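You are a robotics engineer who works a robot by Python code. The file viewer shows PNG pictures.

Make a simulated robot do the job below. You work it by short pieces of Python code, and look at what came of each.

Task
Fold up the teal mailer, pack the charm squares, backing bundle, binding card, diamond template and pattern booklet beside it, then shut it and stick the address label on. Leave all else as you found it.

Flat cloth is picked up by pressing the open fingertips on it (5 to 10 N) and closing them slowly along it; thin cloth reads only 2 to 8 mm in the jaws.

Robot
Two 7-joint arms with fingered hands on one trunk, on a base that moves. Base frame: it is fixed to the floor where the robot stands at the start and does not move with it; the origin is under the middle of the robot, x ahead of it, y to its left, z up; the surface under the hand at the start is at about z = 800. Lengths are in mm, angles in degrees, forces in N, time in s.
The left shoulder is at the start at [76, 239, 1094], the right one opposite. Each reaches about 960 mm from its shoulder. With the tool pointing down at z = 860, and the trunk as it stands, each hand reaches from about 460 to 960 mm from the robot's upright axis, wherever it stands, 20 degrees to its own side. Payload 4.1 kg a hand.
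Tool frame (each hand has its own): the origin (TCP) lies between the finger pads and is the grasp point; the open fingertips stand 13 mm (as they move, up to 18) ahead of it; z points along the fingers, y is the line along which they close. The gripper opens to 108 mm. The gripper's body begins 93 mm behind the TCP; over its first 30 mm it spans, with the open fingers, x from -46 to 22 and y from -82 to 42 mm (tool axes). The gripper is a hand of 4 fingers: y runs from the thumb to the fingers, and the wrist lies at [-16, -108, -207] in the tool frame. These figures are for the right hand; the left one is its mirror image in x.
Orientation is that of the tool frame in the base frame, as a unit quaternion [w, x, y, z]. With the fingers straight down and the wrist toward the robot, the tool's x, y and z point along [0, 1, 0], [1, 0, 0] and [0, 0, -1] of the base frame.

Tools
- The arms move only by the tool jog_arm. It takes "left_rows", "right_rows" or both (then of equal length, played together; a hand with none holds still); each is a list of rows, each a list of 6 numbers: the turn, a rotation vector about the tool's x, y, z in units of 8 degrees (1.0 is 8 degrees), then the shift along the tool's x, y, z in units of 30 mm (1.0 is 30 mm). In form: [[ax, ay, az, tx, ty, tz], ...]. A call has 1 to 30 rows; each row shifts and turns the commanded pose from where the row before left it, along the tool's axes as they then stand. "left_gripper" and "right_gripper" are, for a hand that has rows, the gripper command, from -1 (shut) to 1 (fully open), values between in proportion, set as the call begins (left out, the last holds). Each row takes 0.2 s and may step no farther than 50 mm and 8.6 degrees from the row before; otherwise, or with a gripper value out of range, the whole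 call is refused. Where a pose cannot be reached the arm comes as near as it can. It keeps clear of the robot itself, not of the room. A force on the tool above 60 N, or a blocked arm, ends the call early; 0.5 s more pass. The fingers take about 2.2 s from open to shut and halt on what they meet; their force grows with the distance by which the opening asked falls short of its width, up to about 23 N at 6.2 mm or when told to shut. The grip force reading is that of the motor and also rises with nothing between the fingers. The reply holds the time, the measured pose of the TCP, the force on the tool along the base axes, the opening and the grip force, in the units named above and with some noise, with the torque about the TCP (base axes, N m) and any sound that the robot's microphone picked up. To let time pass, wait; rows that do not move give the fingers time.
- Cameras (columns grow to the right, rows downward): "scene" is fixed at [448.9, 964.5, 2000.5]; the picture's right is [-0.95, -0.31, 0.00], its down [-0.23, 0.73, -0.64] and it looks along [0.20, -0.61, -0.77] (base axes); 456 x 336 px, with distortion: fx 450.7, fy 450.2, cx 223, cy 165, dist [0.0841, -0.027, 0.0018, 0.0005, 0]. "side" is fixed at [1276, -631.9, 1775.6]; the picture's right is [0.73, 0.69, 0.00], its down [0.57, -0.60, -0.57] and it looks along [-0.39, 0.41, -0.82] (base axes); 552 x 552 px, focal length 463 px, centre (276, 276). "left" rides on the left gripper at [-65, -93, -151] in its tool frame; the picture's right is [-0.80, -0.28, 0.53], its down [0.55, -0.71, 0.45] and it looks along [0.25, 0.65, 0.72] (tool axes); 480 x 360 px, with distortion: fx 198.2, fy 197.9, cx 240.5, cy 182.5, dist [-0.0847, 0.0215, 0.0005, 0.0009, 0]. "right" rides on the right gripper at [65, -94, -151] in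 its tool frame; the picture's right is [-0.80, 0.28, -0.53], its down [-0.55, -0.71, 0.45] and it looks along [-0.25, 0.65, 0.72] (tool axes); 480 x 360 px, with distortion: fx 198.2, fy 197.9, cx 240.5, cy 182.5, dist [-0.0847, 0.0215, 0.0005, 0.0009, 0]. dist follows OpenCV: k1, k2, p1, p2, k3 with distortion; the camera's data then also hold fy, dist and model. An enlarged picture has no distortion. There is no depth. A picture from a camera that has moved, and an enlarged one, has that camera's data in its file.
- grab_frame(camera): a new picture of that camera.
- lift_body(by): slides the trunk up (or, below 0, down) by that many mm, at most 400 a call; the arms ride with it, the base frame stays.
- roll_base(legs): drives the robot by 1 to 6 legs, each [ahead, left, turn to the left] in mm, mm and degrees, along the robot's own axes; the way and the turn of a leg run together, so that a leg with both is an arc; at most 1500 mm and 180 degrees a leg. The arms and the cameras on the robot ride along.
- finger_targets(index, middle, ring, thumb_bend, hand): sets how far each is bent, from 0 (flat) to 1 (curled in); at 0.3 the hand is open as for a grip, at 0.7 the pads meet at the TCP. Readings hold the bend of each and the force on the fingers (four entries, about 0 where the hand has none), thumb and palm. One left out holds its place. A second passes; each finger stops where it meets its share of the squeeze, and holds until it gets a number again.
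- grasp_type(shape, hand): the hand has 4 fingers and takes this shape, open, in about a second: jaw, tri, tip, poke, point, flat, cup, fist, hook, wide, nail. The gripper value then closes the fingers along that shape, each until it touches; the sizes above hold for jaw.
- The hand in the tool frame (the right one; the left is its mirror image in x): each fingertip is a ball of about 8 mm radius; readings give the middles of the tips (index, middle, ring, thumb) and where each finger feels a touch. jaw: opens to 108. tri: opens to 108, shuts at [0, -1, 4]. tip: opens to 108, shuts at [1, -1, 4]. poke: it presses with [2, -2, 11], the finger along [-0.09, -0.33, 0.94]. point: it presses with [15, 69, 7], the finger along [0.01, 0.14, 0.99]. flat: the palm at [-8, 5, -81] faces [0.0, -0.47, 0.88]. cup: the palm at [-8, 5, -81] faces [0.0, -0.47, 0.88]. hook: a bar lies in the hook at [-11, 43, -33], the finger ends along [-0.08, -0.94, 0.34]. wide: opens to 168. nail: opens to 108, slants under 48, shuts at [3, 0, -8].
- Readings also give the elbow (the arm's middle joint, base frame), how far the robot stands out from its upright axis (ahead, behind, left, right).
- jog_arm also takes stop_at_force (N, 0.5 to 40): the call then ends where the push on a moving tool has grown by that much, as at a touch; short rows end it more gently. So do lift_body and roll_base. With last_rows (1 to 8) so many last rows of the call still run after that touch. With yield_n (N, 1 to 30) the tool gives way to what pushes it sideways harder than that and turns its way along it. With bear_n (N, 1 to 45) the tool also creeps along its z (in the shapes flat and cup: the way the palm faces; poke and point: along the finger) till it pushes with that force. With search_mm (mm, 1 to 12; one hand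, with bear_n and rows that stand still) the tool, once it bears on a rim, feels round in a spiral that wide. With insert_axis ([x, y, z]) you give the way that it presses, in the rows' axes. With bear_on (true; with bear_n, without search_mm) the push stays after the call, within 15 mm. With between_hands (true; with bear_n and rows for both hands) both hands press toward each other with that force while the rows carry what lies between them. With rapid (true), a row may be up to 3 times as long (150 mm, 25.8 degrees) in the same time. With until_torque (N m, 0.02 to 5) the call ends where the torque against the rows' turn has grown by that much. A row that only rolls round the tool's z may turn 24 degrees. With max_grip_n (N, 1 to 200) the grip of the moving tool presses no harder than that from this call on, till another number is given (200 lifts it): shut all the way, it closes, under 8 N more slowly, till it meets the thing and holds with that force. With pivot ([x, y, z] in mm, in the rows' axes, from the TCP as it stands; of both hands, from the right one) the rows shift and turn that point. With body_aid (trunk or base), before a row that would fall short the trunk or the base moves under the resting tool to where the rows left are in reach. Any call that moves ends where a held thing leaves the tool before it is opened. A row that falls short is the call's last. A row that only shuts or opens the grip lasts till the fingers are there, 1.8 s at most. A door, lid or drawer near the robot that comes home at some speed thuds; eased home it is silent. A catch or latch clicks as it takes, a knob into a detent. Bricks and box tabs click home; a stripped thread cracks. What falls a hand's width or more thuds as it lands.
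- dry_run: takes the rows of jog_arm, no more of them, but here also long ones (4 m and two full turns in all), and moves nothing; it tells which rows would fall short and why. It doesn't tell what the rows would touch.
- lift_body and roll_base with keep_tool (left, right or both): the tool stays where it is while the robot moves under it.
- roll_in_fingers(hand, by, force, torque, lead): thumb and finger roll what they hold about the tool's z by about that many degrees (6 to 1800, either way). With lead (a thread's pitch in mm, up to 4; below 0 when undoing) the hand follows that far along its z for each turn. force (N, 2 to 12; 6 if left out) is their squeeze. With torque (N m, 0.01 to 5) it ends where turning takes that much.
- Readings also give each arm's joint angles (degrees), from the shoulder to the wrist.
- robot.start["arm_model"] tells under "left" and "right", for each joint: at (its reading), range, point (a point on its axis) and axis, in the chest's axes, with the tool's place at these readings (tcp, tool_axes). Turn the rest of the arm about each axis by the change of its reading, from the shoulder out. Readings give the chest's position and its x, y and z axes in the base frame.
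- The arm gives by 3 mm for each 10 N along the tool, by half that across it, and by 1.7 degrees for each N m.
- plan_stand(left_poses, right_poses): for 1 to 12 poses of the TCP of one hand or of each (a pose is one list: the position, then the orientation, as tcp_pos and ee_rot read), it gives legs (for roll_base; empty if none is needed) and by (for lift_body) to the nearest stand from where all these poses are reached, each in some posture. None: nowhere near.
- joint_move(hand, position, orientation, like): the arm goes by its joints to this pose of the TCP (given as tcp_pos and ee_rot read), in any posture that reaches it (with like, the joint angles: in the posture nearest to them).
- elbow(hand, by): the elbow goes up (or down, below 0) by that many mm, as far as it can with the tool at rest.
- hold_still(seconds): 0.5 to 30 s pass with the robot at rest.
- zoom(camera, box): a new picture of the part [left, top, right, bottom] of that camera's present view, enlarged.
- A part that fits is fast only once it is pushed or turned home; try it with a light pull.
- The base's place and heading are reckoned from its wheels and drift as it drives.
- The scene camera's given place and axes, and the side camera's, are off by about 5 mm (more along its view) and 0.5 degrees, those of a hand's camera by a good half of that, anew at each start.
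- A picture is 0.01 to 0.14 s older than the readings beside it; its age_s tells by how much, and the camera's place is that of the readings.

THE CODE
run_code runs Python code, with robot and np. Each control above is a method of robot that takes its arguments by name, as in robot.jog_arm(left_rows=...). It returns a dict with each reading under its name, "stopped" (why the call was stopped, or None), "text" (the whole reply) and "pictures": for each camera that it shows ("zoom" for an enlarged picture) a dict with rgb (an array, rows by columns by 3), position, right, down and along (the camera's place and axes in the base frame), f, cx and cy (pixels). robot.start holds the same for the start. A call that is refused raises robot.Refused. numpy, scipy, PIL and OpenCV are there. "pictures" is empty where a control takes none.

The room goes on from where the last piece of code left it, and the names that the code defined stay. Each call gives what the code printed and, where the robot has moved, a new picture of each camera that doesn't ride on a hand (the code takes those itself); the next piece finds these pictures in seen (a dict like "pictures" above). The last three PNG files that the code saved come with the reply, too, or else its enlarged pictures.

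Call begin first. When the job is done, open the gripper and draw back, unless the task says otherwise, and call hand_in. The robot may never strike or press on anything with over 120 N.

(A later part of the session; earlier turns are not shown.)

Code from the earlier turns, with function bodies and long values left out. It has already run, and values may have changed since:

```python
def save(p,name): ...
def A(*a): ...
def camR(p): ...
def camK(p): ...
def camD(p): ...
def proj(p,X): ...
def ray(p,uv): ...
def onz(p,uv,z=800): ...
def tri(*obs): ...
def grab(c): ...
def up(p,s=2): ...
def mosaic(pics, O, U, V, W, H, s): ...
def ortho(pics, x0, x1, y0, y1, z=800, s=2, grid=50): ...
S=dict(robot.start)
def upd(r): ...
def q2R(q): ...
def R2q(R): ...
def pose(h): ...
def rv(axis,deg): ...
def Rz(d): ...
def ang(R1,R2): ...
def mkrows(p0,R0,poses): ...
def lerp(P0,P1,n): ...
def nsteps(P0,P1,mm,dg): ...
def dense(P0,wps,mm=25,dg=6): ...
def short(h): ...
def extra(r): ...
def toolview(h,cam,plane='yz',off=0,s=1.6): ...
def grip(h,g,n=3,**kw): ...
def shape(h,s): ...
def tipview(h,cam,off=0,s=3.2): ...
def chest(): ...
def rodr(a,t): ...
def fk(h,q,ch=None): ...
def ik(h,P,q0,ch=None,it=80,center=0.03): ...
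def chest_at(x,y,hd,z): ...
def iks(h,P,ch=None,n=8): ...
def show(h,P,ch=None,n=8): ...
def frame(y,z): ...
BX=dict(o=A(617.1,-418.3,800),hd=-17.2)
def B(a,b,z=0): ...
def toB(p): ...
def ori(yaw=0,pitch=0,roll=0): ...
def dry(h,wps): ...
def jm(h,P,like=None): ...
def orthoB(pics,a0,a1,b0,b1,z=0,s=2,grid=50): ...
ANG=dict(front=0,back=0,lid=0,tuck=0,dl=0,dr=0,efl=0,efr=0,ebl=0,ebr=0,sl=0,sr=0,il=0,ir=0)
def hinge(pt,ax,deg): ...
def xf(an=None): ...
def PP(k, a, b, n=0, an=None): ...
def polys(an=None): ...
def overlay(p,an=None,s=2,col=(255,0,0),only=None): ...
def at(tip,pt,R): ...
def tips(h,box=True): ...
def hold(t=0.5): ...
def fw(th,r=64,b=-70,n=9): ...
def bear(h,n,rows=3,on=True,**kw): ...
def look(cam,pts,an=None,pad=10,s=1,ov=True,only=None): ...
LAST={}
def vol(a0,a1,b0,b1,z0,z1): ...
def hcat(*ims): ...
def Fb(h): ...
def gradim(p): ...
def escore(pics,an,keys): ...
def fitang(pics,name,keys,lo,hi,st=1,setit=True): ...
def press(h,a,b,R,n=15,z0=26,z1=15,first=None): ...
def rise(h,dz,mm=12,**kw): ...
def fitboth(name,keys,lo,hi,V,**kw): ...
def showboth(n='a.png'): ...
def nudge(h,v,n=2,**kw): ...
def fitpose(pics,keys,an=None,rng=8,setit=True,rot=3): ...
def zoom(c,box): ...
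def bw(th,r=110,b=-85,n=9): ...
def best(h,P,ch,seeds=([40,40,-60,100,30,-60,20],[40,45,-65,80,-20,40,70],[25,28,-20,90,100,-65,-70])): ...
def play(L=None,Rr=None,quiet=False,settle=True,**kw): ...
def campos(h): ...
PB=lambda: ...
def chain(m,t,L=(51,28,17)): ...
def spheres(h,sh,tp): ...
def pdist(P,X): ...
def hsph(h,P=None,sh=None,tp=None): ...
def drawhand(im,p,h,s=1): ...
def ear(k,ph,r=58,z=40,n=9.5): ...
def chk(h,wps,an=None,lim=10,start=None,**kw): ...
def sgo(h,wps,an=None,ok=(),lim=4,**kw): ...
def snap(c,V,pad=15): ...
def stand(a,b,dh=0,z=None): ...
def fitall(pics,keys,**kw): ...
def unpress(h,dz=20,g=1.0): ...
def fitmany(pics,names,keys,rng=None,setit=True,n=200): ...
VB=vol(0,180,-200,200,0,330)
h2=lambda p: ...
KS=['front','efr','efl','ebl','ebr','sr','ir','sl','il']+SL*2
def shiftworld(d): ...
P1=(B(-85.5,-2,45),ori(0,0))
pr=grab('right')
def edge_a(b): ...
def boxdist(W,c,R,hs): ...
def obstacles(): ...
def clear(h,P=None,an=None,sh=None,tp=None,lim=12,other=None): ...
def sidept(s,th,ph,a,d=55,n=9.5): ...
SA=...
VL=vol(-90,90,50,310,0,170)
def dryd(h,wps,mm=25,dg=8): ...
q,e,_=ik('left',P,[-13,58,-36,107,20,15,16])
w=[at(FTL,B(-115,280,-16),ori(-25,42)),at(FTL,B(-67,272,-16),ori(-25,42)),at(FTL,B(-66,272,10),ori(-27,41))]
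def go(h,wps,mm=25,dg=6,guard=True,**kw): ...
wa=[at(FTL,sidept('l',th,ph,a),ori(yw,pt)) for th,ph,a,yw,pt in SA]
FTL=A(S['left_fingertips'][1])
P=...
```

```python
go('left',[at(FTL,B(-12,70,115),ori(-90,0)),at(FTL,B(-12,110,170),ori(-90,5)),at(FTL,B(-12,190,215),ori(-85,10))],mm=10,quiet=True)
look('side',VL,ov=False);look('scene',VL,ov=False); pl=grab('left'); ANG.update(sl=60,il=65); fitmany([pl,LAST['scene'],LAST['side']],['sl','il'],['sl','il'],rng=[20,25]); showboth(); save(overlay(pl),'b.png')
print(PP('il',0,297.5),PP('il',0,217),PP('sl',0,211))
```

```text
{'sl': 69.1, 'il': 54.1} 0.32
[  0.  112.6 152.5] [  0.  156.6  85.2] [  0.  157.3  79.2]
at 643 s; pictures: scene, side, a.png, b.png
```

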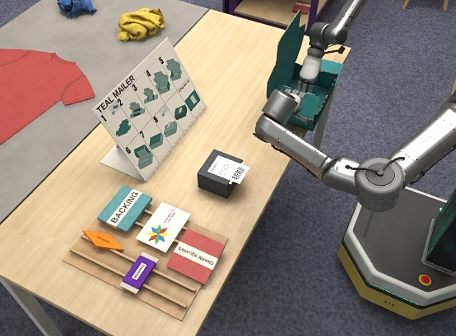

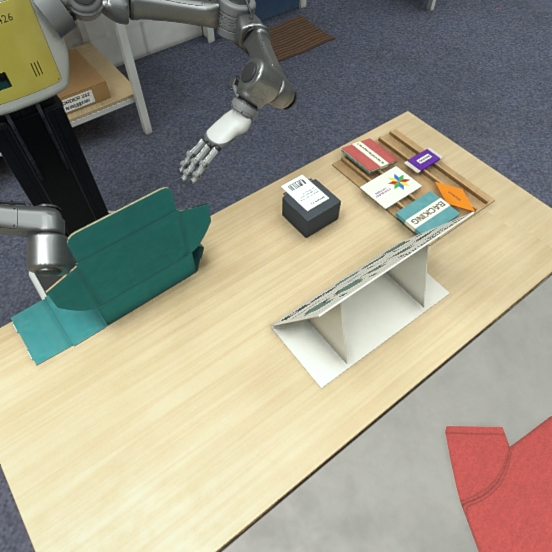

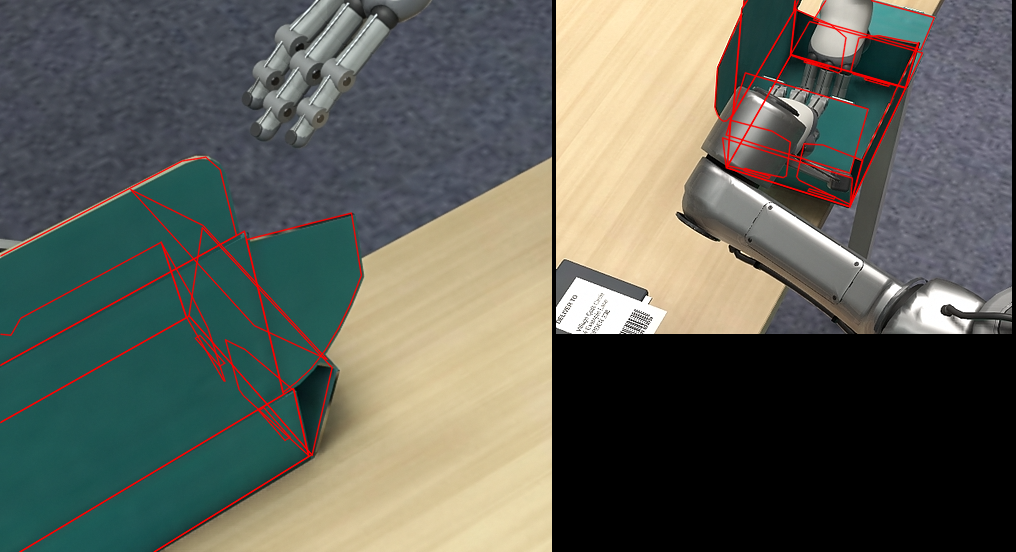

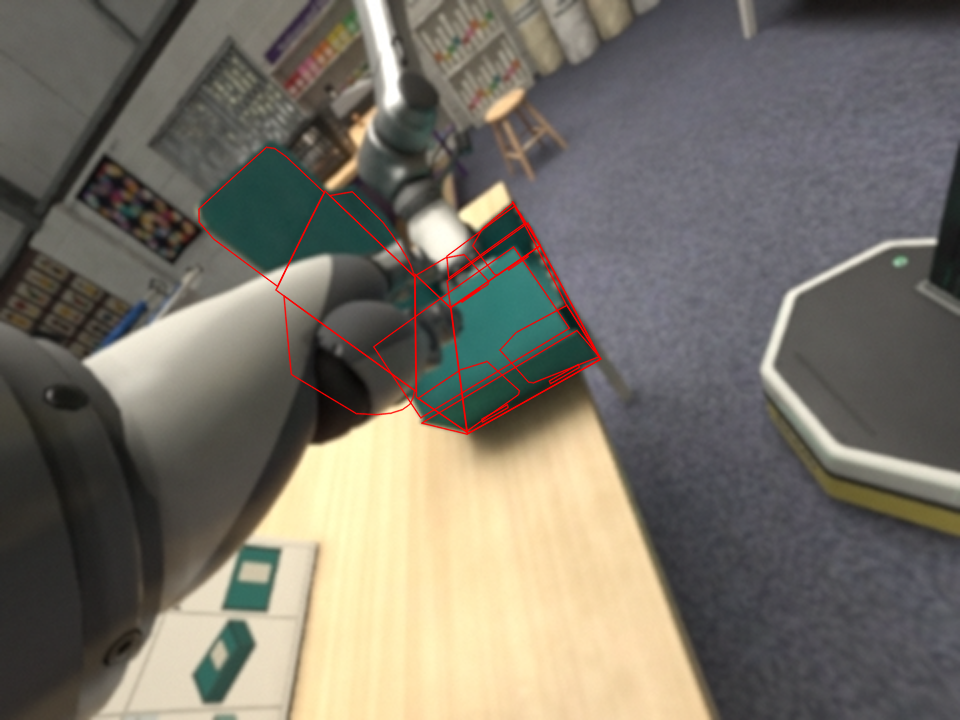

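```python
ANG.update(sl=67,il=58)
go('left',at(FTL,B(-12,230,230),ori(-88,12)),quiet=True)
shape('left','jaw'); grip('left',0.45,5); print(S['left_fingertips'],S['left_gripper_width'])
def jawtips(h,w):
    y=(w+15)/2; t=np.array([[9,y,4],[-9,y,4],[-27,y,0],[-1-w/20,-y,3]],float)
    if h=='left': t[:,0]*=-1
    return t
def rollpose(s,th,ph,thumb=None,D=None,pitch=None,d=55,a=-8):
    g=1 if s=='l' else -1; f=toB(sidept(s,th,ph,a,d)); fs=A(127.5-g*f[1],f[2])
    if thumb is not None:
        v=fs-A(thumb); D=np.linalg.norm(v); pitch=np.degrees(np.arctan2(v[1],v[0]))
    R=ori(-g*90,pitch); mid=fs-D/2*A(np.cos(np.radians(pitch)),np.sin(np.radians(pitch)))
    return (B(a,g*(127.5-mid[0]),mid[1])-3.5*R[:,2],R),D-15
def rollplan(s):
    pre=[(67,50,dict(D=93,pitch=32)),(80,55,dict(D=93,pitch=32)),(90,62,dict(D=93,pitch=32)),(90,80,dict(D=93,pitch=30)),(90,95,dict(D=93,pitch=26))]
    fin=[(90,ph,dict(thumb=t)) for ph,t in((103,(-18,53)),(112,(-12,51)),(121,(-10,50)),(130,(-9.5,48)),(139,(-9.5,45)),(148,(-9.5,42)),(156,(-9.5,39)),(164,(-9.5,35)),(171,(-9.5,33)),(178,(-9.5,32)))]
    return [[(th,ph)+rollpose(s,th,ph,**k) for th,ph,k in L] for L in(pre,fin)]
pre,fin=rollplan('l')
for th,ph,P,w in pre+fin: print(th,ph,round(w),toB(P[0]),clear('left',P,dict(sl=th,il=ph),sh='jaw',tp=jawtips('left',w),lim=6,other=hsph('right')))
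print(dryd('left',[x[2] for x in pre+fin]))
```

```text
[[-9.3, 46.4, 3.7], [10.7, 46.6, 3.7], [26.8, 47.6, 0.2], [4.7, -47.2, 2.3]] 79.5
67 50 78 [ -8.  184.7 115.7] ['il:idx3 -0']
80 55 78 [ -8.  149.3 113.1] ['il:idx3 -0']
90 62 78 [ -8.  121.6 102.4] ['il:idx3 -0']
90 80 78 [ -8.  113.1  88. ] ['il:idx3 -0']
90 95 78 [ -8.  110.8  76.2] ['il:idx3 -0']
90 103 70 [ -8.  107.6  72.4] ['il:idx3 -0']
90 112 61 [ -8.  104.9  66.9] ['sl:th3 3', 'il:idx3 -0']
90 121 54 [ -8.  104.8  62.1] ['sl:th3 1', 'il:mid3 -0']
90 130 49 [ -8. 106.  57.] ['sl:th3 0', 'il:idx3 -0']
90 139 44 [ -8.  108.2  51.7] ['sl:th3 0', 'il:idx3 0']
90 148 38 [ -8.  110.9  46.9] ['sl:th3 0', 'il:idx3 0']
90 156 31 [ -8.  113.8  42.8] ['sl:th3 0', 'il:idx3 0']
90 164 25 [ -8.  117.2  38.6] ['sl:th3 0', 'il:mid3 0']
90 171 18 [ -8.  120.2  36.2] ['efl:idx3 1', 'ebl:mid3 5', 'sl:th3 0', 'il:idx3 0']
90 178 12 [ -8.  123.3  34.6] ['efl:idx3 -5', 'ebl:ring3 -1', 'sl:th3 0', 'il:idx3 0']
every row is in reach
at 647 s; pictures: scene, side
```

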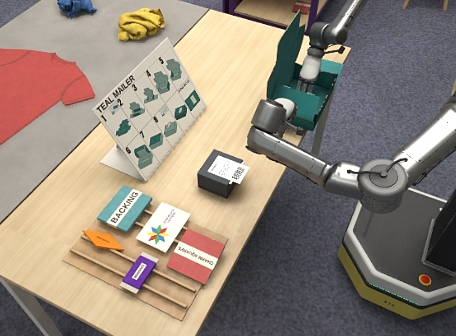

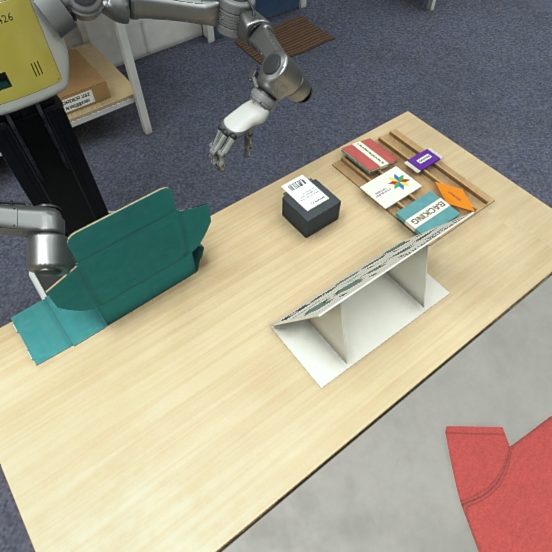

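```python
P0=pre[0][2]
sgo('left',[(P0[0]+Rz(BX['hd'])@A(0,30,25),P0[1])],quiet=True)
go('left',[x[2] for x in pre],mm=6,dg=4); print(S['left_finger forces'],tips('left'))
def rollsteps(h,steps,fmax=14):
    for th,ph,P,w in steps:
        r=go(h,P,mm=3,dg=3,quiet=True,**{h+'_gripper':float(w/54-1)})
        t=tips(h); print(ph,'w',S[h+'_gripper_width'],'mid',t[1],'th',t[3],'F',Fb(h),S[h+'_finger forces'])
        if np.linalg.norm(Fb(h))>fmax: print('force'); break
rollsteps('left',fin[:7])
save(overlay(grab('right'),dict(sl=90,il=156)),'b.png'); save(overlay(grab('left'),dict(sl=90,il=156),s=1),'a.png')
```

```text
L box [ -7.9 110.4  76.4] Fb [-0.1 -0.7  0.6] w 79.2 j [34, 46, -44, 80, -59, 58, 97] err 0.5mm 0.2deg
[0.2, 0.9, 0.0, 0.0, 0.0, 0.0] [[-16.7  67.8  93.4]
 [  2.3  66.4  93.2]
 [ 18.7  68.4  97.8]
 [ -3.2 151.7  53.5]]
103 w 70.1 mid [ 2.6 65.1 83.8] th [ -3.1 144.5  53.7] F [-0.4 -0.1  1.1] [0.0, 1.2, 0.0, 0.1, 0.1, 0.1]
112 w 61.3 mid [ 1.6 67.  75.9] th [ -4.2 139.7  51.7] F [ 0.1 -1.3  2.3] [0.3, 1.8, 0.1, 0.1, 0.0, 0.0]
121 w 47.8 mid [ 0.2 71.3 65.3] th [ -6.3 134.1  51. ] F [-0.3  0.6  2.2] [0.7, 0.4, 0.5, 0.0, 1.3, 0.0]
130 w 49.9 mid [ 3.2 72.3 60.7] th [ -4.1 140.   49.6] F [ 0.3 -1.   2.8] [1.4, 0.5, 0.8, 0.1, 0.0, 0.0]
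139 w 42.0 mid [ 3.1 78.4 49.8] th [ -4.2 135.9  44.3] F [ 0.  -0.8  2.4] [1.2, 0.1, 1.1, 0.1, 0.6, 0.0]
148 w 36.5 mid [ 1.1 84.9 44.1] th [ -7.4 137.5  42.8] F [ 1.1 -0.8  1.9] [1.0, 1.0, 0.0, 0.0, 0.6, 0.0]
156 w 30.1 mid [ 1.3 90.4 38.4] th [ -7.2 134.7  39. ] F [0.2 1.1 2.9] [0.9, 0.2, 0.5, 0.0, 2.4, 0.0]
at 666 s; pictures: scene, side, b.png, a.png
```

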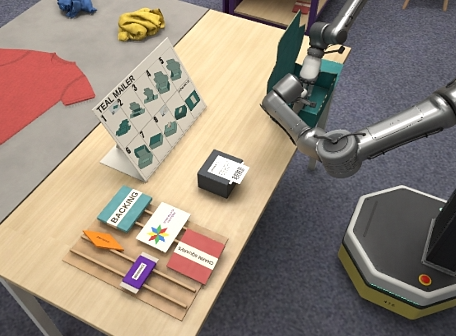

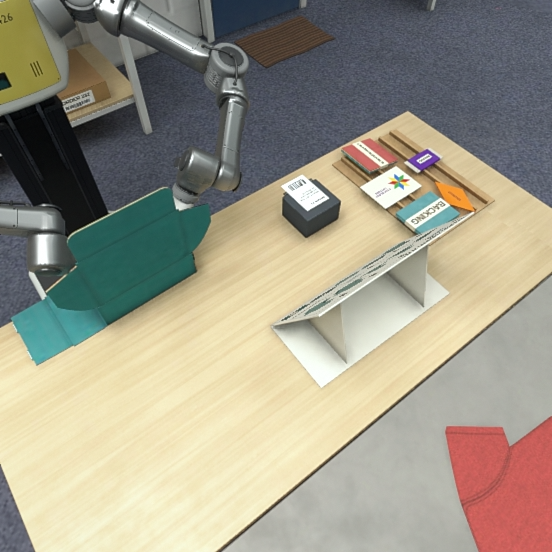

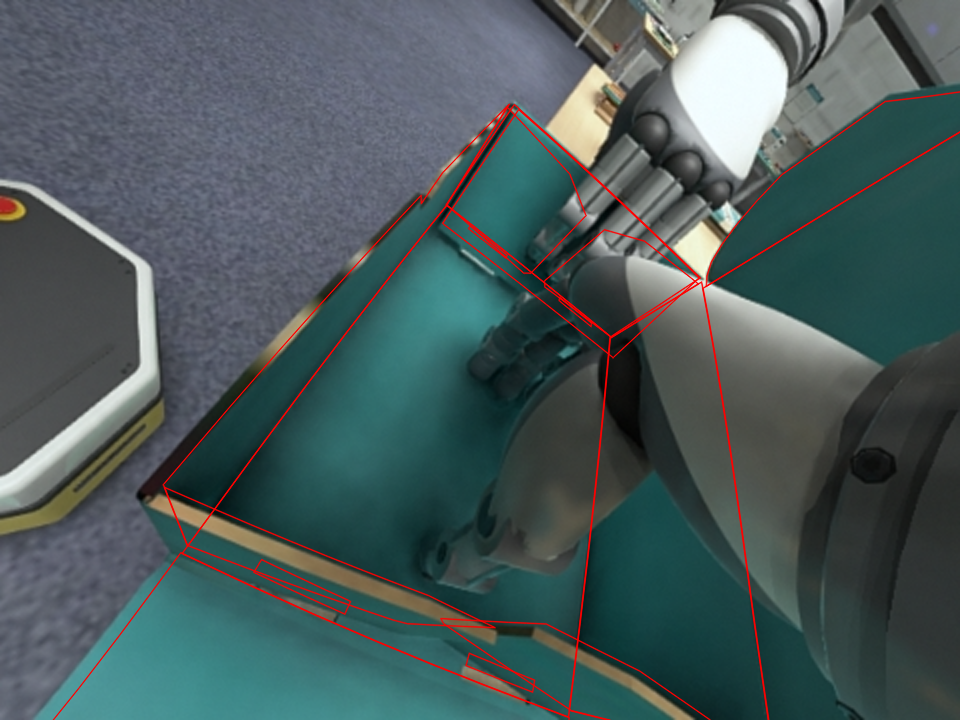

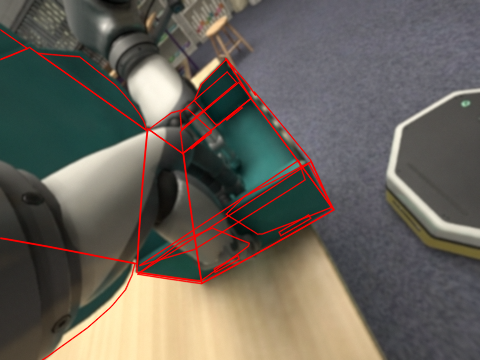

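```python
sh=Rz(BX['hd'])@A(0,-2,0)
rollsteps('left',[(th,ph,(P[0]+sh,P[1]),w) for th,ph,P,w in fin[7:]])
r=grip('left',-1,6); print(r['text'][-400:]); print(S['left_gripper_width'],S['left_finger forces'],Fb('left'),tips('left'))
save(up(snap('right',vol(-90,90,90,130,0,85)),2),'b.png')
```

```text
164 w 27.0 mid [ 1.1 94.6 36.7] th [ -7.4 134.5  36.9] F [-1.3  3.9  5.4] [1.7, 0.2, 0.1, 0.0, 5.9, 0.0]
171 w 23.9 mid [ 2.1 99.1 36.8] th [ -7.7 133.9  37.5] F [-3.9  2.5  8.3] [9.8, 4.3, 2.5, 0.1, 17.6, 0.1]
178 w 24.3 mid [ 0.9 97.9 35.9] th [ -7.7 134.   38. ] F [-2.7 -4.9 14.2] [12.6, 8.5, 4.4, 0.0, 17.5, 0.1]
force
 40.0, -105.7, 97.9, 111.2, -21.4, -38.7]
right_elbow: [355.9, -738.4, 1235.2]
left joints allow a turn about the tool's z of: [360.0, -30.0]
trunk travel left (down, up): [-740.0, 200.0]
robot x, y, heading: [-31.3, -301.8, -9.7]
stands out: [680.0, 289.0, 541.0, 445.0]
chest position: [-28.6, -303.0, 1233.6]
chest axes: [[0.9864, -0.1642, -0.001], [0.1642, 0.9864, 0.0001], [0.001, -0.0003, 1.0]]
23.6 [12.7, 8.2, 4.6, 0.0, 17.1, 0.0] [-3.6 -4.7 14.2] [[-16.8 100.   33.5]
 [  1.   98.   35.9]
 [ 19.4 100.9  37.4]
 [ -7.6 134.2  38. ]]
at 672 s; pictures: scene, side, b.png
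```

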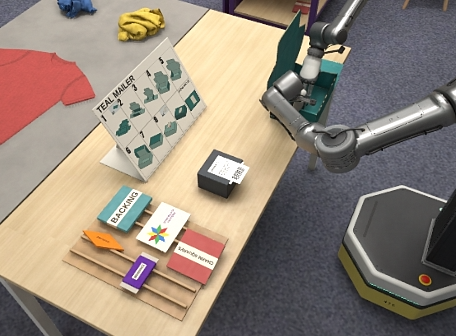

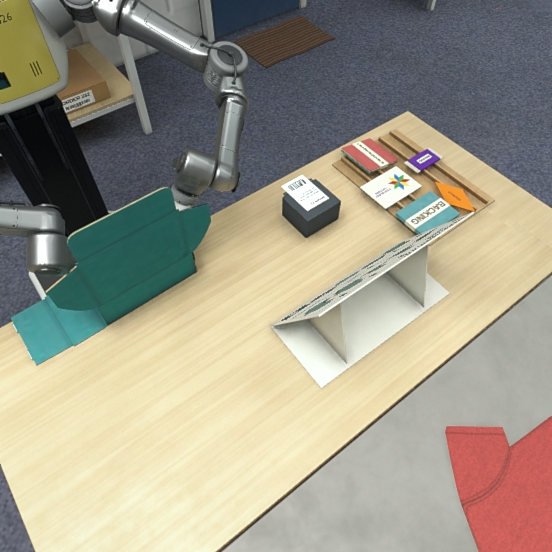

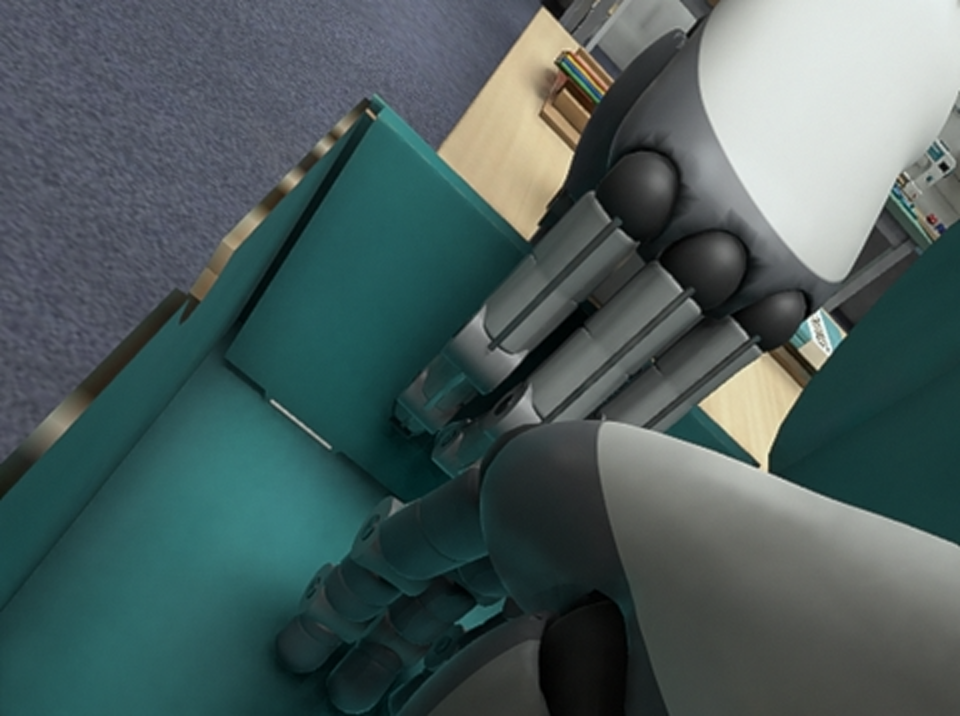

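```python
def bvec(a,b,z): return Rz(BX['hd'])@A(a,b,z)
for k in range(5):
    r=nudge('left',bvec(0,0,1.5),3); print(k,S['left_gripper_width'],Fb('left'),S['left_finger forces'],tips('left')[[1,3]].tolist().__repr__()[:0],tips('left')[1],tips('left')[3],Fb('right'),r.get('sound'))
    if S['left_gripper_width']<12 or Fb('left')[2]<-4: break
save(up(snap('right',vol(-90,90,90,130,0,85)),2),'b.png')
```

```text
0 23.8 [-0.4 -4.8 12.4] [12.9, 7.2, 4.0, 0.0, 16.8, 0.0]  [ 2.2 98.4 35.9] [ -7.9 134.2  38.1] [ 1.2 -0.5 20.9] None
1 23.7 [ 0.6 -5.9  8.3] [12.6, 7.2, 4.2, 0.0, 16.3, 0.0]  [ 2.2 98.6 36.1] [ -7.9 134.3  38.2] [-0.2 -0.  20.6] None
2 23.8 [-0.6 -6.   7.5] [12.5, 7.4, 3.6, 0.0, 15.9, 0.0]  [ 2.7 97.6 36.3] [ -7.5 133.4  38.4] [-0.3 -0.  20.3] None
3 23.8 [-1.6 -5.   3. ] [12.1, 7.0, 3.6, 0.1, 16.1, 0.0]  [ 1.1 98.7 36. ] [ -7.4 133.6  38.6] [-0.5 -0.2 21.2] None
4 23.7 [-0.5 -4.4  1.4] [11.6, 6.8, 3.5, 0.0, 15.6, 0.0]  [ 1.1 98.7 36.1] [ -7.4 133.6  38.8] [-1.4  0.2 21.3] None
at 677 s; pictures: scene, side, b.png
```

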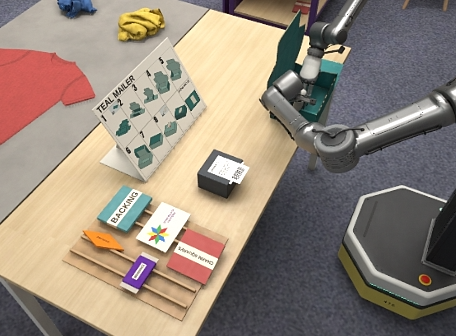

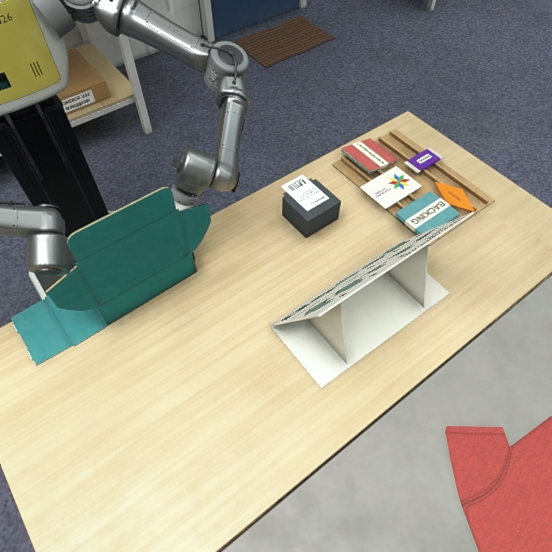

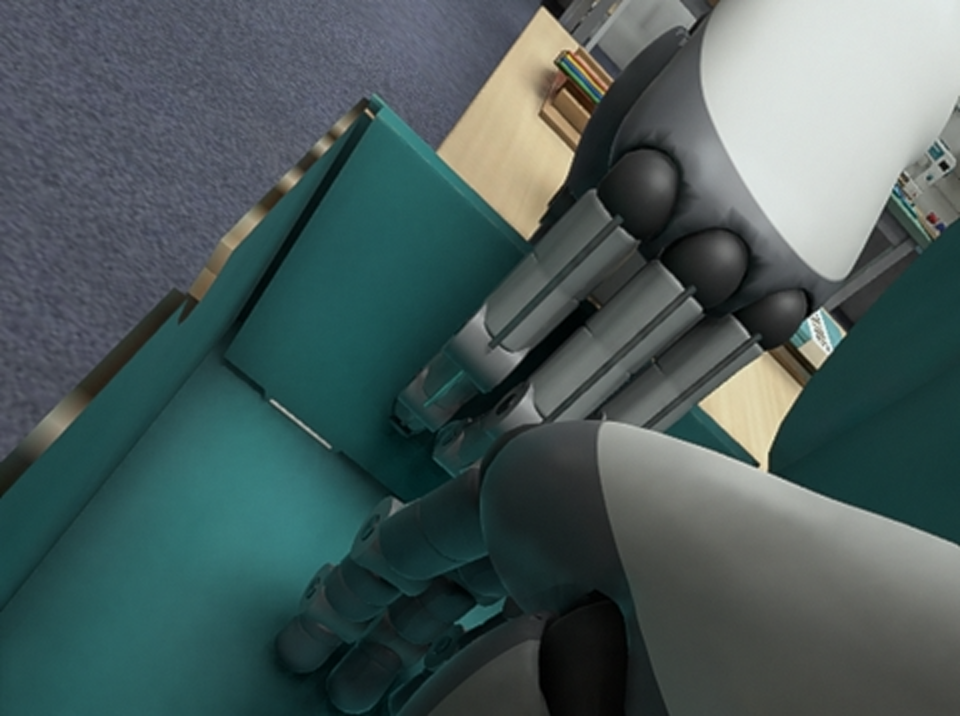

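```python
BX['o']=B(0,-3,0)
grip('left',30/54-1,4); print(S['left_gripper_width'],S['left_finger forces'])
go('left',(B(-8,117,19),ori(-90,0)),mm=3,dg=2,**{'left_gripper':32/54-1}); print(tips('left'),S['left_finger forces'])
r=grip('left',-1,8); print(S['left_gripper_width'],S['left_finger forces'],Fb('left'),tips('left'),[l for l in r['text'].split('\n') if 'sound' in l or 'hear' in l])
save(up(snap('right',vol(-90,90,90,130,0,85)),2),'b.png')
```

```text
33.2 [0.6, 0.2, 0.1, 0.1, 0.0, 0.1]
L box [ -7.7 118.9  19.4] Fb [ 0.7 -5.5  4.2] w 33.0 j [47, 47, -60, 80, -80, 56, 117] err 1.9mm 0.4deg
[[-16.4  94.9  15.4]
 [  2.8  94.7  15.8]
 [ 19.5  95.3  20. ]
 [ -6.  142.4  15.9]] [2.7, 3.2, 0.0, 0.0, 0.1, 0.0]
22.9 [9.6, 4.0, 2.0, 0.1, 18.2, 0.0] [0.9 2.5 2.2] [[-16.  102.1  14.7]
 [  3.2 102.   15.1]
 [ 21.4 101.2  18.8]
 [ -6.7 135.7  15. ]] []
at 685 s; pictures: scene, side, b.png
```

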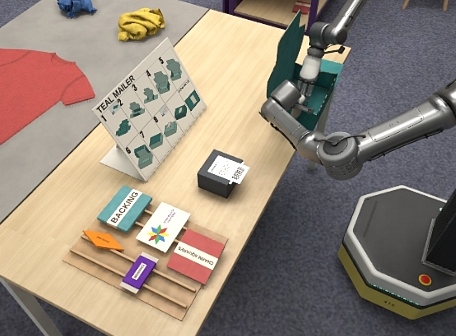

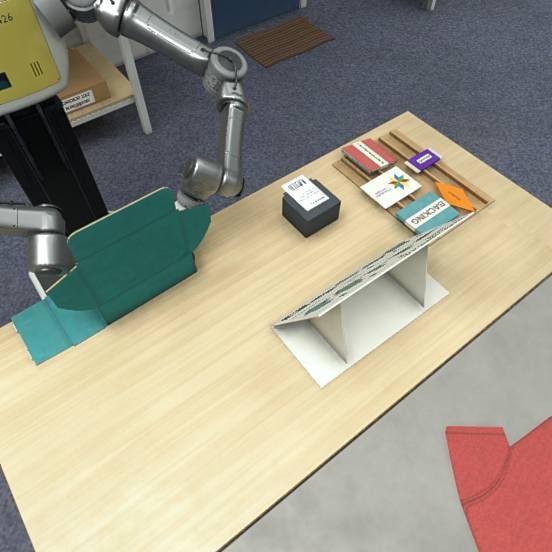

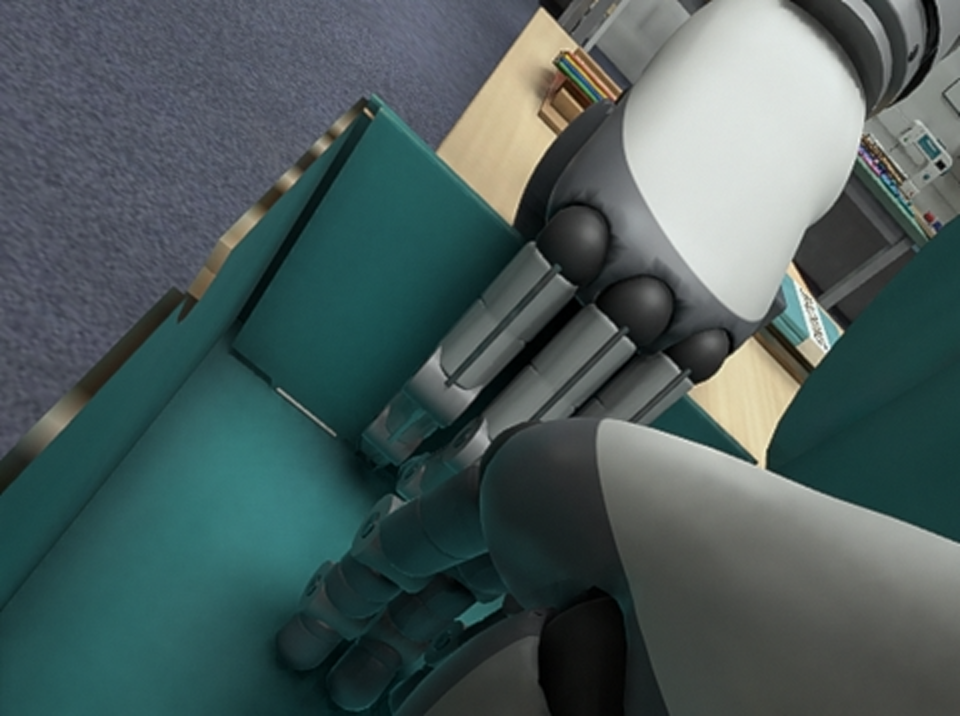

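```python
bear('right',32,6)
def snd(r): return [l for l in r['text'].split('\n') if any(k in l.lower() for k in('sound','hear','click','thud'))]
for k,v in enumerate([(0,1.5,1),(0,1.5,1),(0,1.5,0.5),(0,1.5,0.5),(0,1.5,0),(0,1.5,0)]):
    r=nudge('left',bvec(*v),3); t=tips('left'); print(k,S['left_gripper_width'],Fb('left'),S['left_finger forces'],t[1],t[3],Fb('right'),snd(r))
    if S['left_gripper_width']<13 or np.linalg.norm(Fb('left'))>20: break
save(up(snap('right',vol(-90,90,90,130,0,85)),2),'b.png')
```

```text
R p=[ 542.1 -425.4  815.2] F=[-2.6 -2.8 33.8] w=78.6 j=[82, 40, -106, 98, 111, -21, -38] [6.3, 8.1, 0.0, 0.0, 19.0, 0.0]
0 21.5 [ 2.4  3.  -0.3] [8.2, 3.4, 2.4, 0.1, 16.5, 0.0] [  1.2 105.2  14.9] [ -8.3 137.   15.2] [-3.  -2.6 33.9] []
1 18.4 [ 3.4  1.7 -2. ] [8.8, 3.5, 1.4, 0.1, 16.0, 0.0] [  2.1 109.2  15. ] [ -8.9 137.9  16. ] [-3.2 -2.4 33.7] []
2 14.6 [ 4.2  2.3 -2.7] [8.1, 3.2, 1.0, 0.0, 14.8, 0.1] [  3.2 112.9  14.3] [ -7.5 136.8  15.1] [-4.6 -2.7 33.5] []
3 12.2 [ 4.2 -0.1 -5.3] [8.9, 3.1, 1.6, 0.0, 13.9, 0.1] [  2.6 115.3  15.4] [ -8.2 136.4  15.7] [-3.  -0.2 31.1] []
at 692 s; pictures: scene, side, b.png
```

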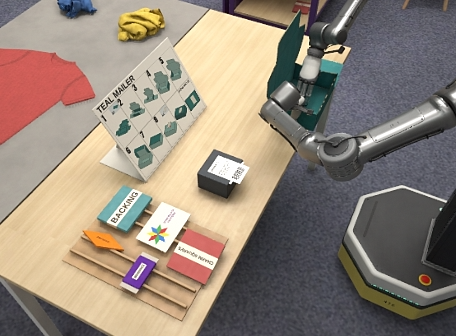

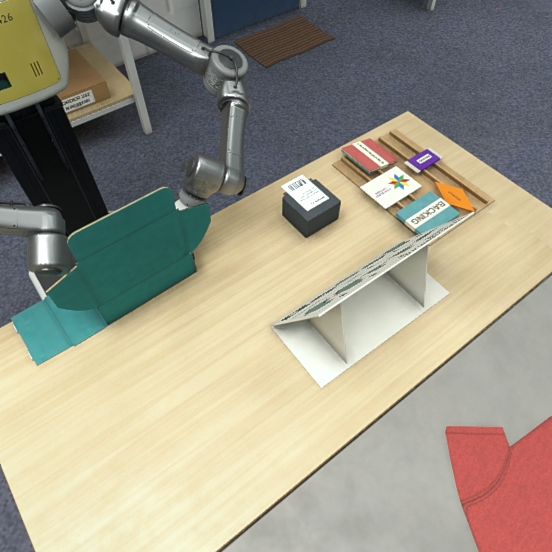

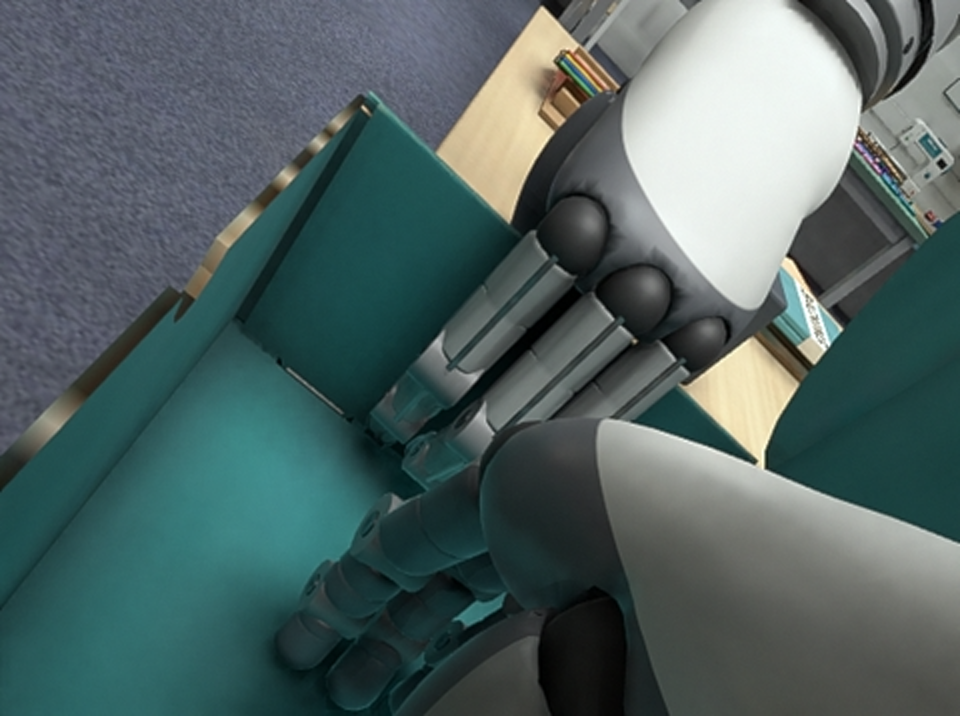

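```python
for k,v in enumerate([(0,1,0),(0,1,0),(0,0,-2),(0,0,-2),(0,0,-2),(0,0,-2)]):
    r=nudge('left',bvec(*v),3); t=tips('left'); print(k,S['left_gripper_width'],Fb('left'),S['left_finger forces'],t[1],t[3],snd(r),extra(r))
    if Fb('left')[2]>8: break
save(up(snap('right',vol(-90,90,90,130,0,85)),2),'b.png')
```

```text
0 12.1 [ 0.5 -0.2 -3.6] [8.7, 3.2, 1.9, 0.1, 14.2, 0.0] [  2.8 115.4  15.3] [ -8.  136.5  15.6] [] []
1 10.0 [ 3.   0.3 -5.8] [8.5, 3.9, 2.6, 0.0, 14.9, 0.0] [  2.9 115.3  15.8] [ -7.9 136.4  16.1] [] []
2 9.6 [ 2.   0.3 -0.3] [8.7, 4.1, 2.9, 0.0, 15.6, 0.0] [  2.9 115.3  15.5] [ -7.9 136.4  15.8] [] []
3 10.1 [2.7 1.  1.5] [9.0, 4.2, 3.2, 0.0, 17.1, 0.0] [  2.9 115.4  15. ] [ -7.9 136.4  15.3] [] []
4 10.0 [1.1 1.8 5.4] [9.4, 4.3, 2.6, 0.1, 18.0, 0.0] [  2.5 115.8  14.2] [ -8.4 136.8  14.4] [] []
5 10.6 [1.7 1.4 8.8] [9.4, 4.2, 2.9, 0.0, 18.4, 0.0] [  2.5 115.7  13.8] [ -8.4 136.7  14. ] [] []
at 698 s; pictures: scene, side, b.png
```

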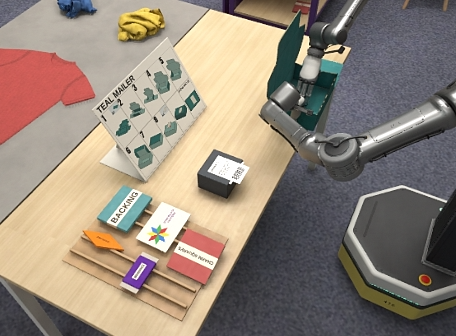

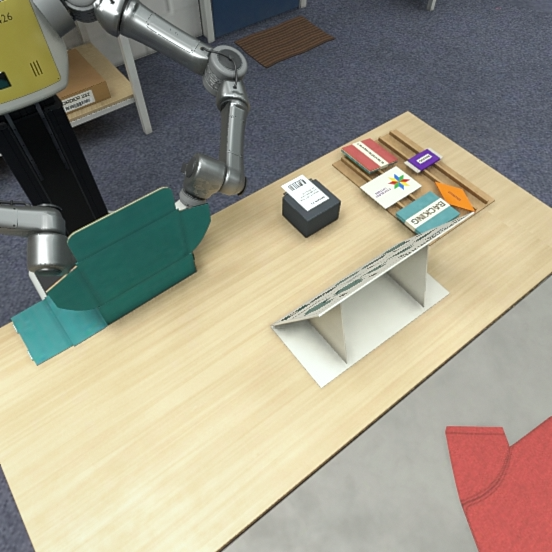

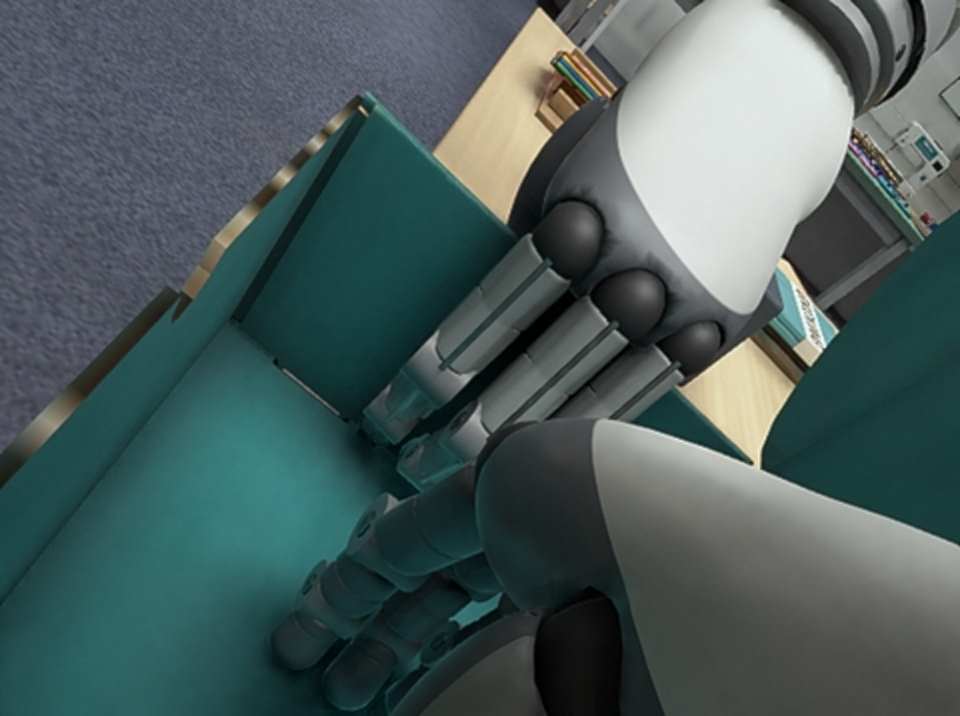

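```python
print([k for k in S if k not in robot.start])
nudge('left',bvec(0,0,3),2)
r=grip('left',-0.3,5); print(snd(r),S['left_finger forces'])
go('left',[(B(-8,124,125),ori(-90,0)),(B(-20,170,170),ori(-75,0))],mm=12,quiet=True)
ANG.update(sl=90,il=180,efl=90,ebl=90)
p1=snap('right',vol(-70,0,110,130,0,25)); save(up(p1,2),'b.png'); save(overlay(snap('left',vol(-90,90,-130,130,0,85))),'a.png')
```

```text
["right joints allow a turn about the tool's z of", 'left_mean force', 'right_mean force', "left joints allow a turn about the tool's z of", 'left_touch', 'stopped in row 9 (left hand)', 'left_still pressing with', 'right_touch', 'stopped in row 8 (right hand)', 'right hand out of reach, approached as far as the arm can', 'stopped in row 11 (left hand)', 'stopped in row 2 (left hand)', 'right_still pressing with', 'left hand out of reach, approached as far as the arm can']
['heard: click, click'] [0.0, 0.1, 0.1, 0.1, 0.0, 0.0]
at 706 s; pictures: scene, side, b.png, a.png
```

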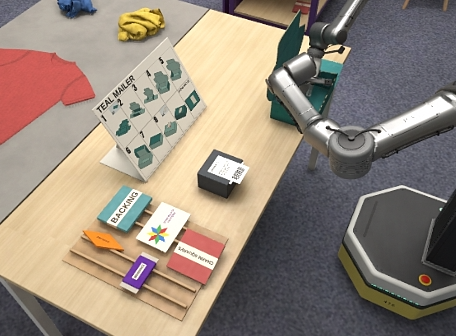

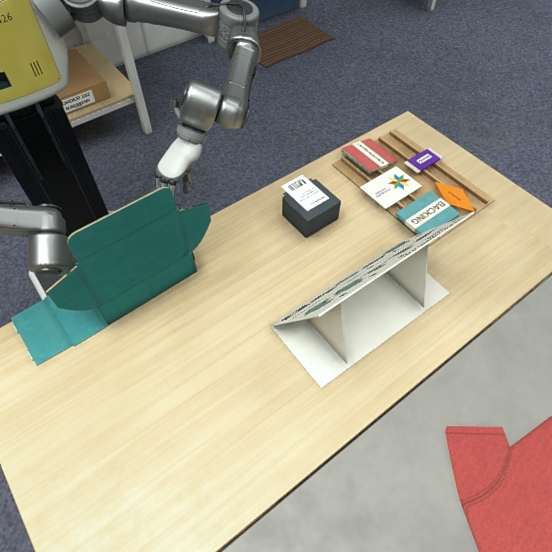

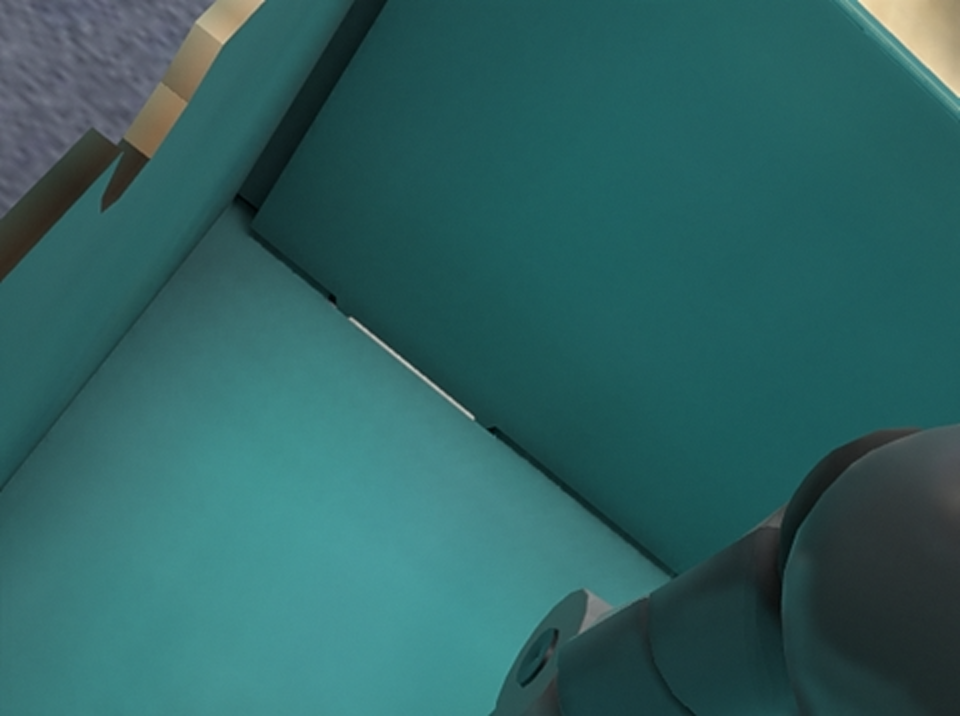

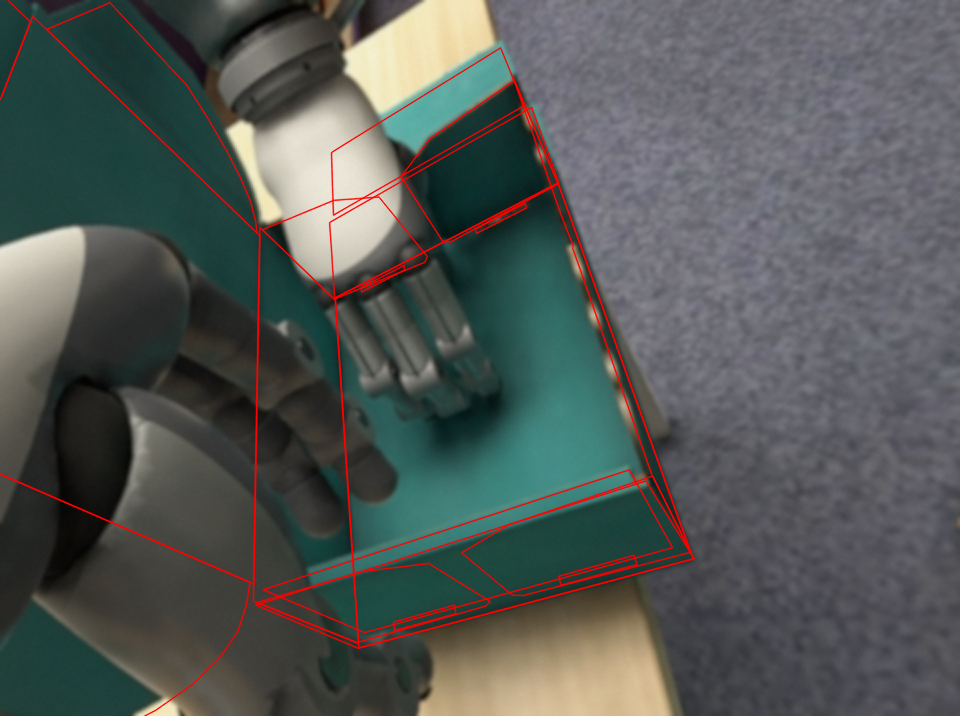

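```python
def extra(r):
    return [l for l in r['text'].split('\n') if l.startswith('heard') or 'out of reach' in l or (l.split(':')[0] not in r and l.strip())]
unpress('right',g=0.62); sgo('right',[(B(-8,-40,130),ori(90)),(B(-30,-200,170),ori(65,5))],quiet=True,lim=2)
pl=grab('left');pr=grab('right'); KS=['front','sl','efr','ebr','sr','ir','slot-11','slot-1-1']
for P in ([pr],[pl]): fitall(P,KS,setit=False,rng=5,rot=2)
look('side',VB,ov=False);look('scene',VB,ov=False); fitall(PB(),KS+['dl','dr'],setit=False,rng=5,rot=2)
P1=(B(-8,124.5,45),ori(-90)); 
sgo('left',[(B(-8,124.5,120),ori(-90)),P1],mm=15)
grip('left',-1,6,max_grip_n=15); print(S['left_gripper_width'],Fb('left'))
go('left',(P1[0]+bvec(5,0,0.3),Rz(-4.2)@P1[1]),mm=2,dg=.6)
BX['o']=P1[0]*A(1,1,0)+A(0,0,800)+bvec(5,0,0)-Rz(BX['hd']-4.2)@A(-8,124.5,0); BX['hd']-=4.2
grip('left',-0.3,4,max_grip_n=200)
go('left',[(B(-8,124.5,125),ori(-90,0)),(B(-20,170,170),ori(-75,0))],mm=15,quiet=True)
pl=grab('left');pr=grab('right')
for P in ([pr],[pl]): fitall(P,KS,setit=False,rng=6,rot=2.5)
look('side',VB,ov=False);look('scene',VB,ov=False); fitall(PB(),KS+['dl','dr'],setit=False,rng=6,rot=2.5); print(BX)
save(hcat(overlay(pl,s=1),overlay(pr,s=1)),'a.png')
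```

```text
Traceback (most recent call last):
  File "code77", line 4, in <module>
    unpress('right',g=0.62); sgo('right',[(B(-8,-40,130),ori(90)),(B(-30,-200,170),ori(65,5))],quiet=True,lim=2)
    ~~~~~~~^^^^^^^^^^^^^^^^
  File "code47", line 7, in unpress
    r=go(h,(p+A(0,0,dz),R),mm=10,quiet=True)
  File "code66", line 10, in go
    if guard and not r['stopped'] and (e>14 or ang(pose(h)[1],ps[-1][1])>5): raise RuntimeError('fell short by %.0f mm: %s'%(e,short(h)))
                                                                             ^^^^^^^^^^^^^^^^^^^^^^^^^^^^^^^^^^^^^^^^^^^^^^^^^^^^^^^^^^^^
RuntimeError: fell short by 15 mm: R p=[ 541.2 -428.2  820.2] F=[-0.6  0.9 -0.5] w=87.9 j=[82, 41, -104, 99, 111, -22, -39]
at 709 s; pictures: scene, side
```

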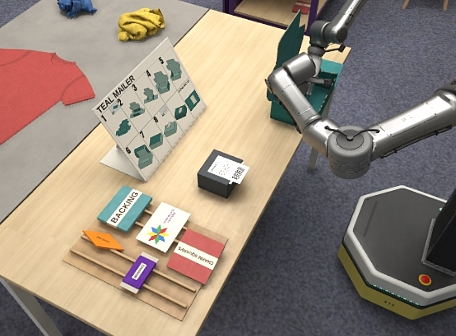

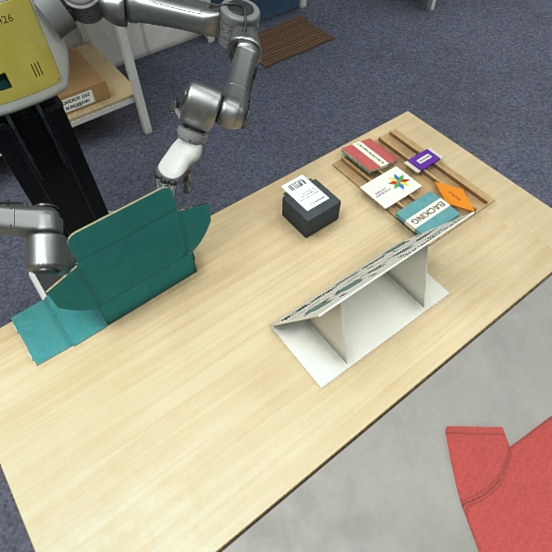

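```python
def unpress(h,dz=20,g=None):
    p,R=pose(h)
    if g is not None: grip(h,g,1)
    for k in range(3):
        r=go(h,(p+A(0,0,dz),R),mm=10,quiet=True,guard=False)
        if pose(h)[0][2]>p[2]+dz-4: break
sgo('right',[(B(-8,-38,130),ori(90)),(B(-30,-200,170),ori(65,5))],quiet=True,lim=1)
pl=grab('left');pr=grab('right'); KS=['front','sl','efr','ebr','sr','ir','slot-11','slot-1-1']
for P in ([pr],[pl]): fitall(P,KS,setit=False,rng=5,rot=2)
P1=(B(-8,124.5,45),ori(-90)); 
sgo('left',[(B(-8,124.5,120),ori(-90)),P1],mm=15)
grip('left',-1,6,max_grip_n=15); print(S['left_gripper_width'],Fb('left'))
go('left',(P1[0]+bvec(5,0,0.3),Rz(-4.2)@P1[1]),mm=2,dg=.6)
BX['o']=P1[0]*A(1,1,0)+A(0,0,800)+bvec(5,0,0)-Rz(BX['hd']-4.2)@A(-8,124.5,0); BX['hd']-=4.2
grip('left',-0.3,4,max_grip_n=200)
go('left',[(B(-8,124.5,125),ori(-90,0)),(B(-20,170,170),ori(-75,0))],mm=15,quiet=True)
pl=grab('left');pr=grab('right')
for P in ([pr],[pl]): fitall(P,KS,setit=False,rng=6,rot=2.5)
look('side',VB,ov=False);look('scene',VB,ov=False); fitall(PB(),KS+['dl','dr'],setit=False,rng=6,rot=2.5); print(BX)
save(hcat(overlay(pl,s=1),overlay(pr,s=1)),'a.png')
```

```text
(array([ 550.8, -388. ,  800. ]), np.float64(-7.18), np.float64(0.515))
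(array([ 554. , -391.9,  800. ]), np.float64(-7.38), np.float64(0.497))
L box [-10.8 125.5  45.2] Fb [ 0.8 -0.5  0.1] w 38.3 j [49, 50, -60, 84, -79, 57, 120] err 3.0mm 0.2deg
4.9 [-0.7  0.2 -0.3]
L box [ -1.8 124.8  44.7] Fb [ 0.  -0.3  0.2] w 5.4 j [50, 48, -59, 81, -78, 60, 115] err 1.4mm 0.3deg
(array([ 555.2, -388.1,  800. ]), np.float64(-8.41), np.float64(0.512))
(array([ 558. , -389.9,  800. ]), np.float64(-8.51), np.float64(0.496))
(array([ 558.1, -385.5,  800. ]), np.float64(-8.87), np.float64(0.384))
{'o': array([ 549.5, -389.7,  800. ]), 'hd': -11.4}
at 728 s; pictures: scene, side, a.png
```

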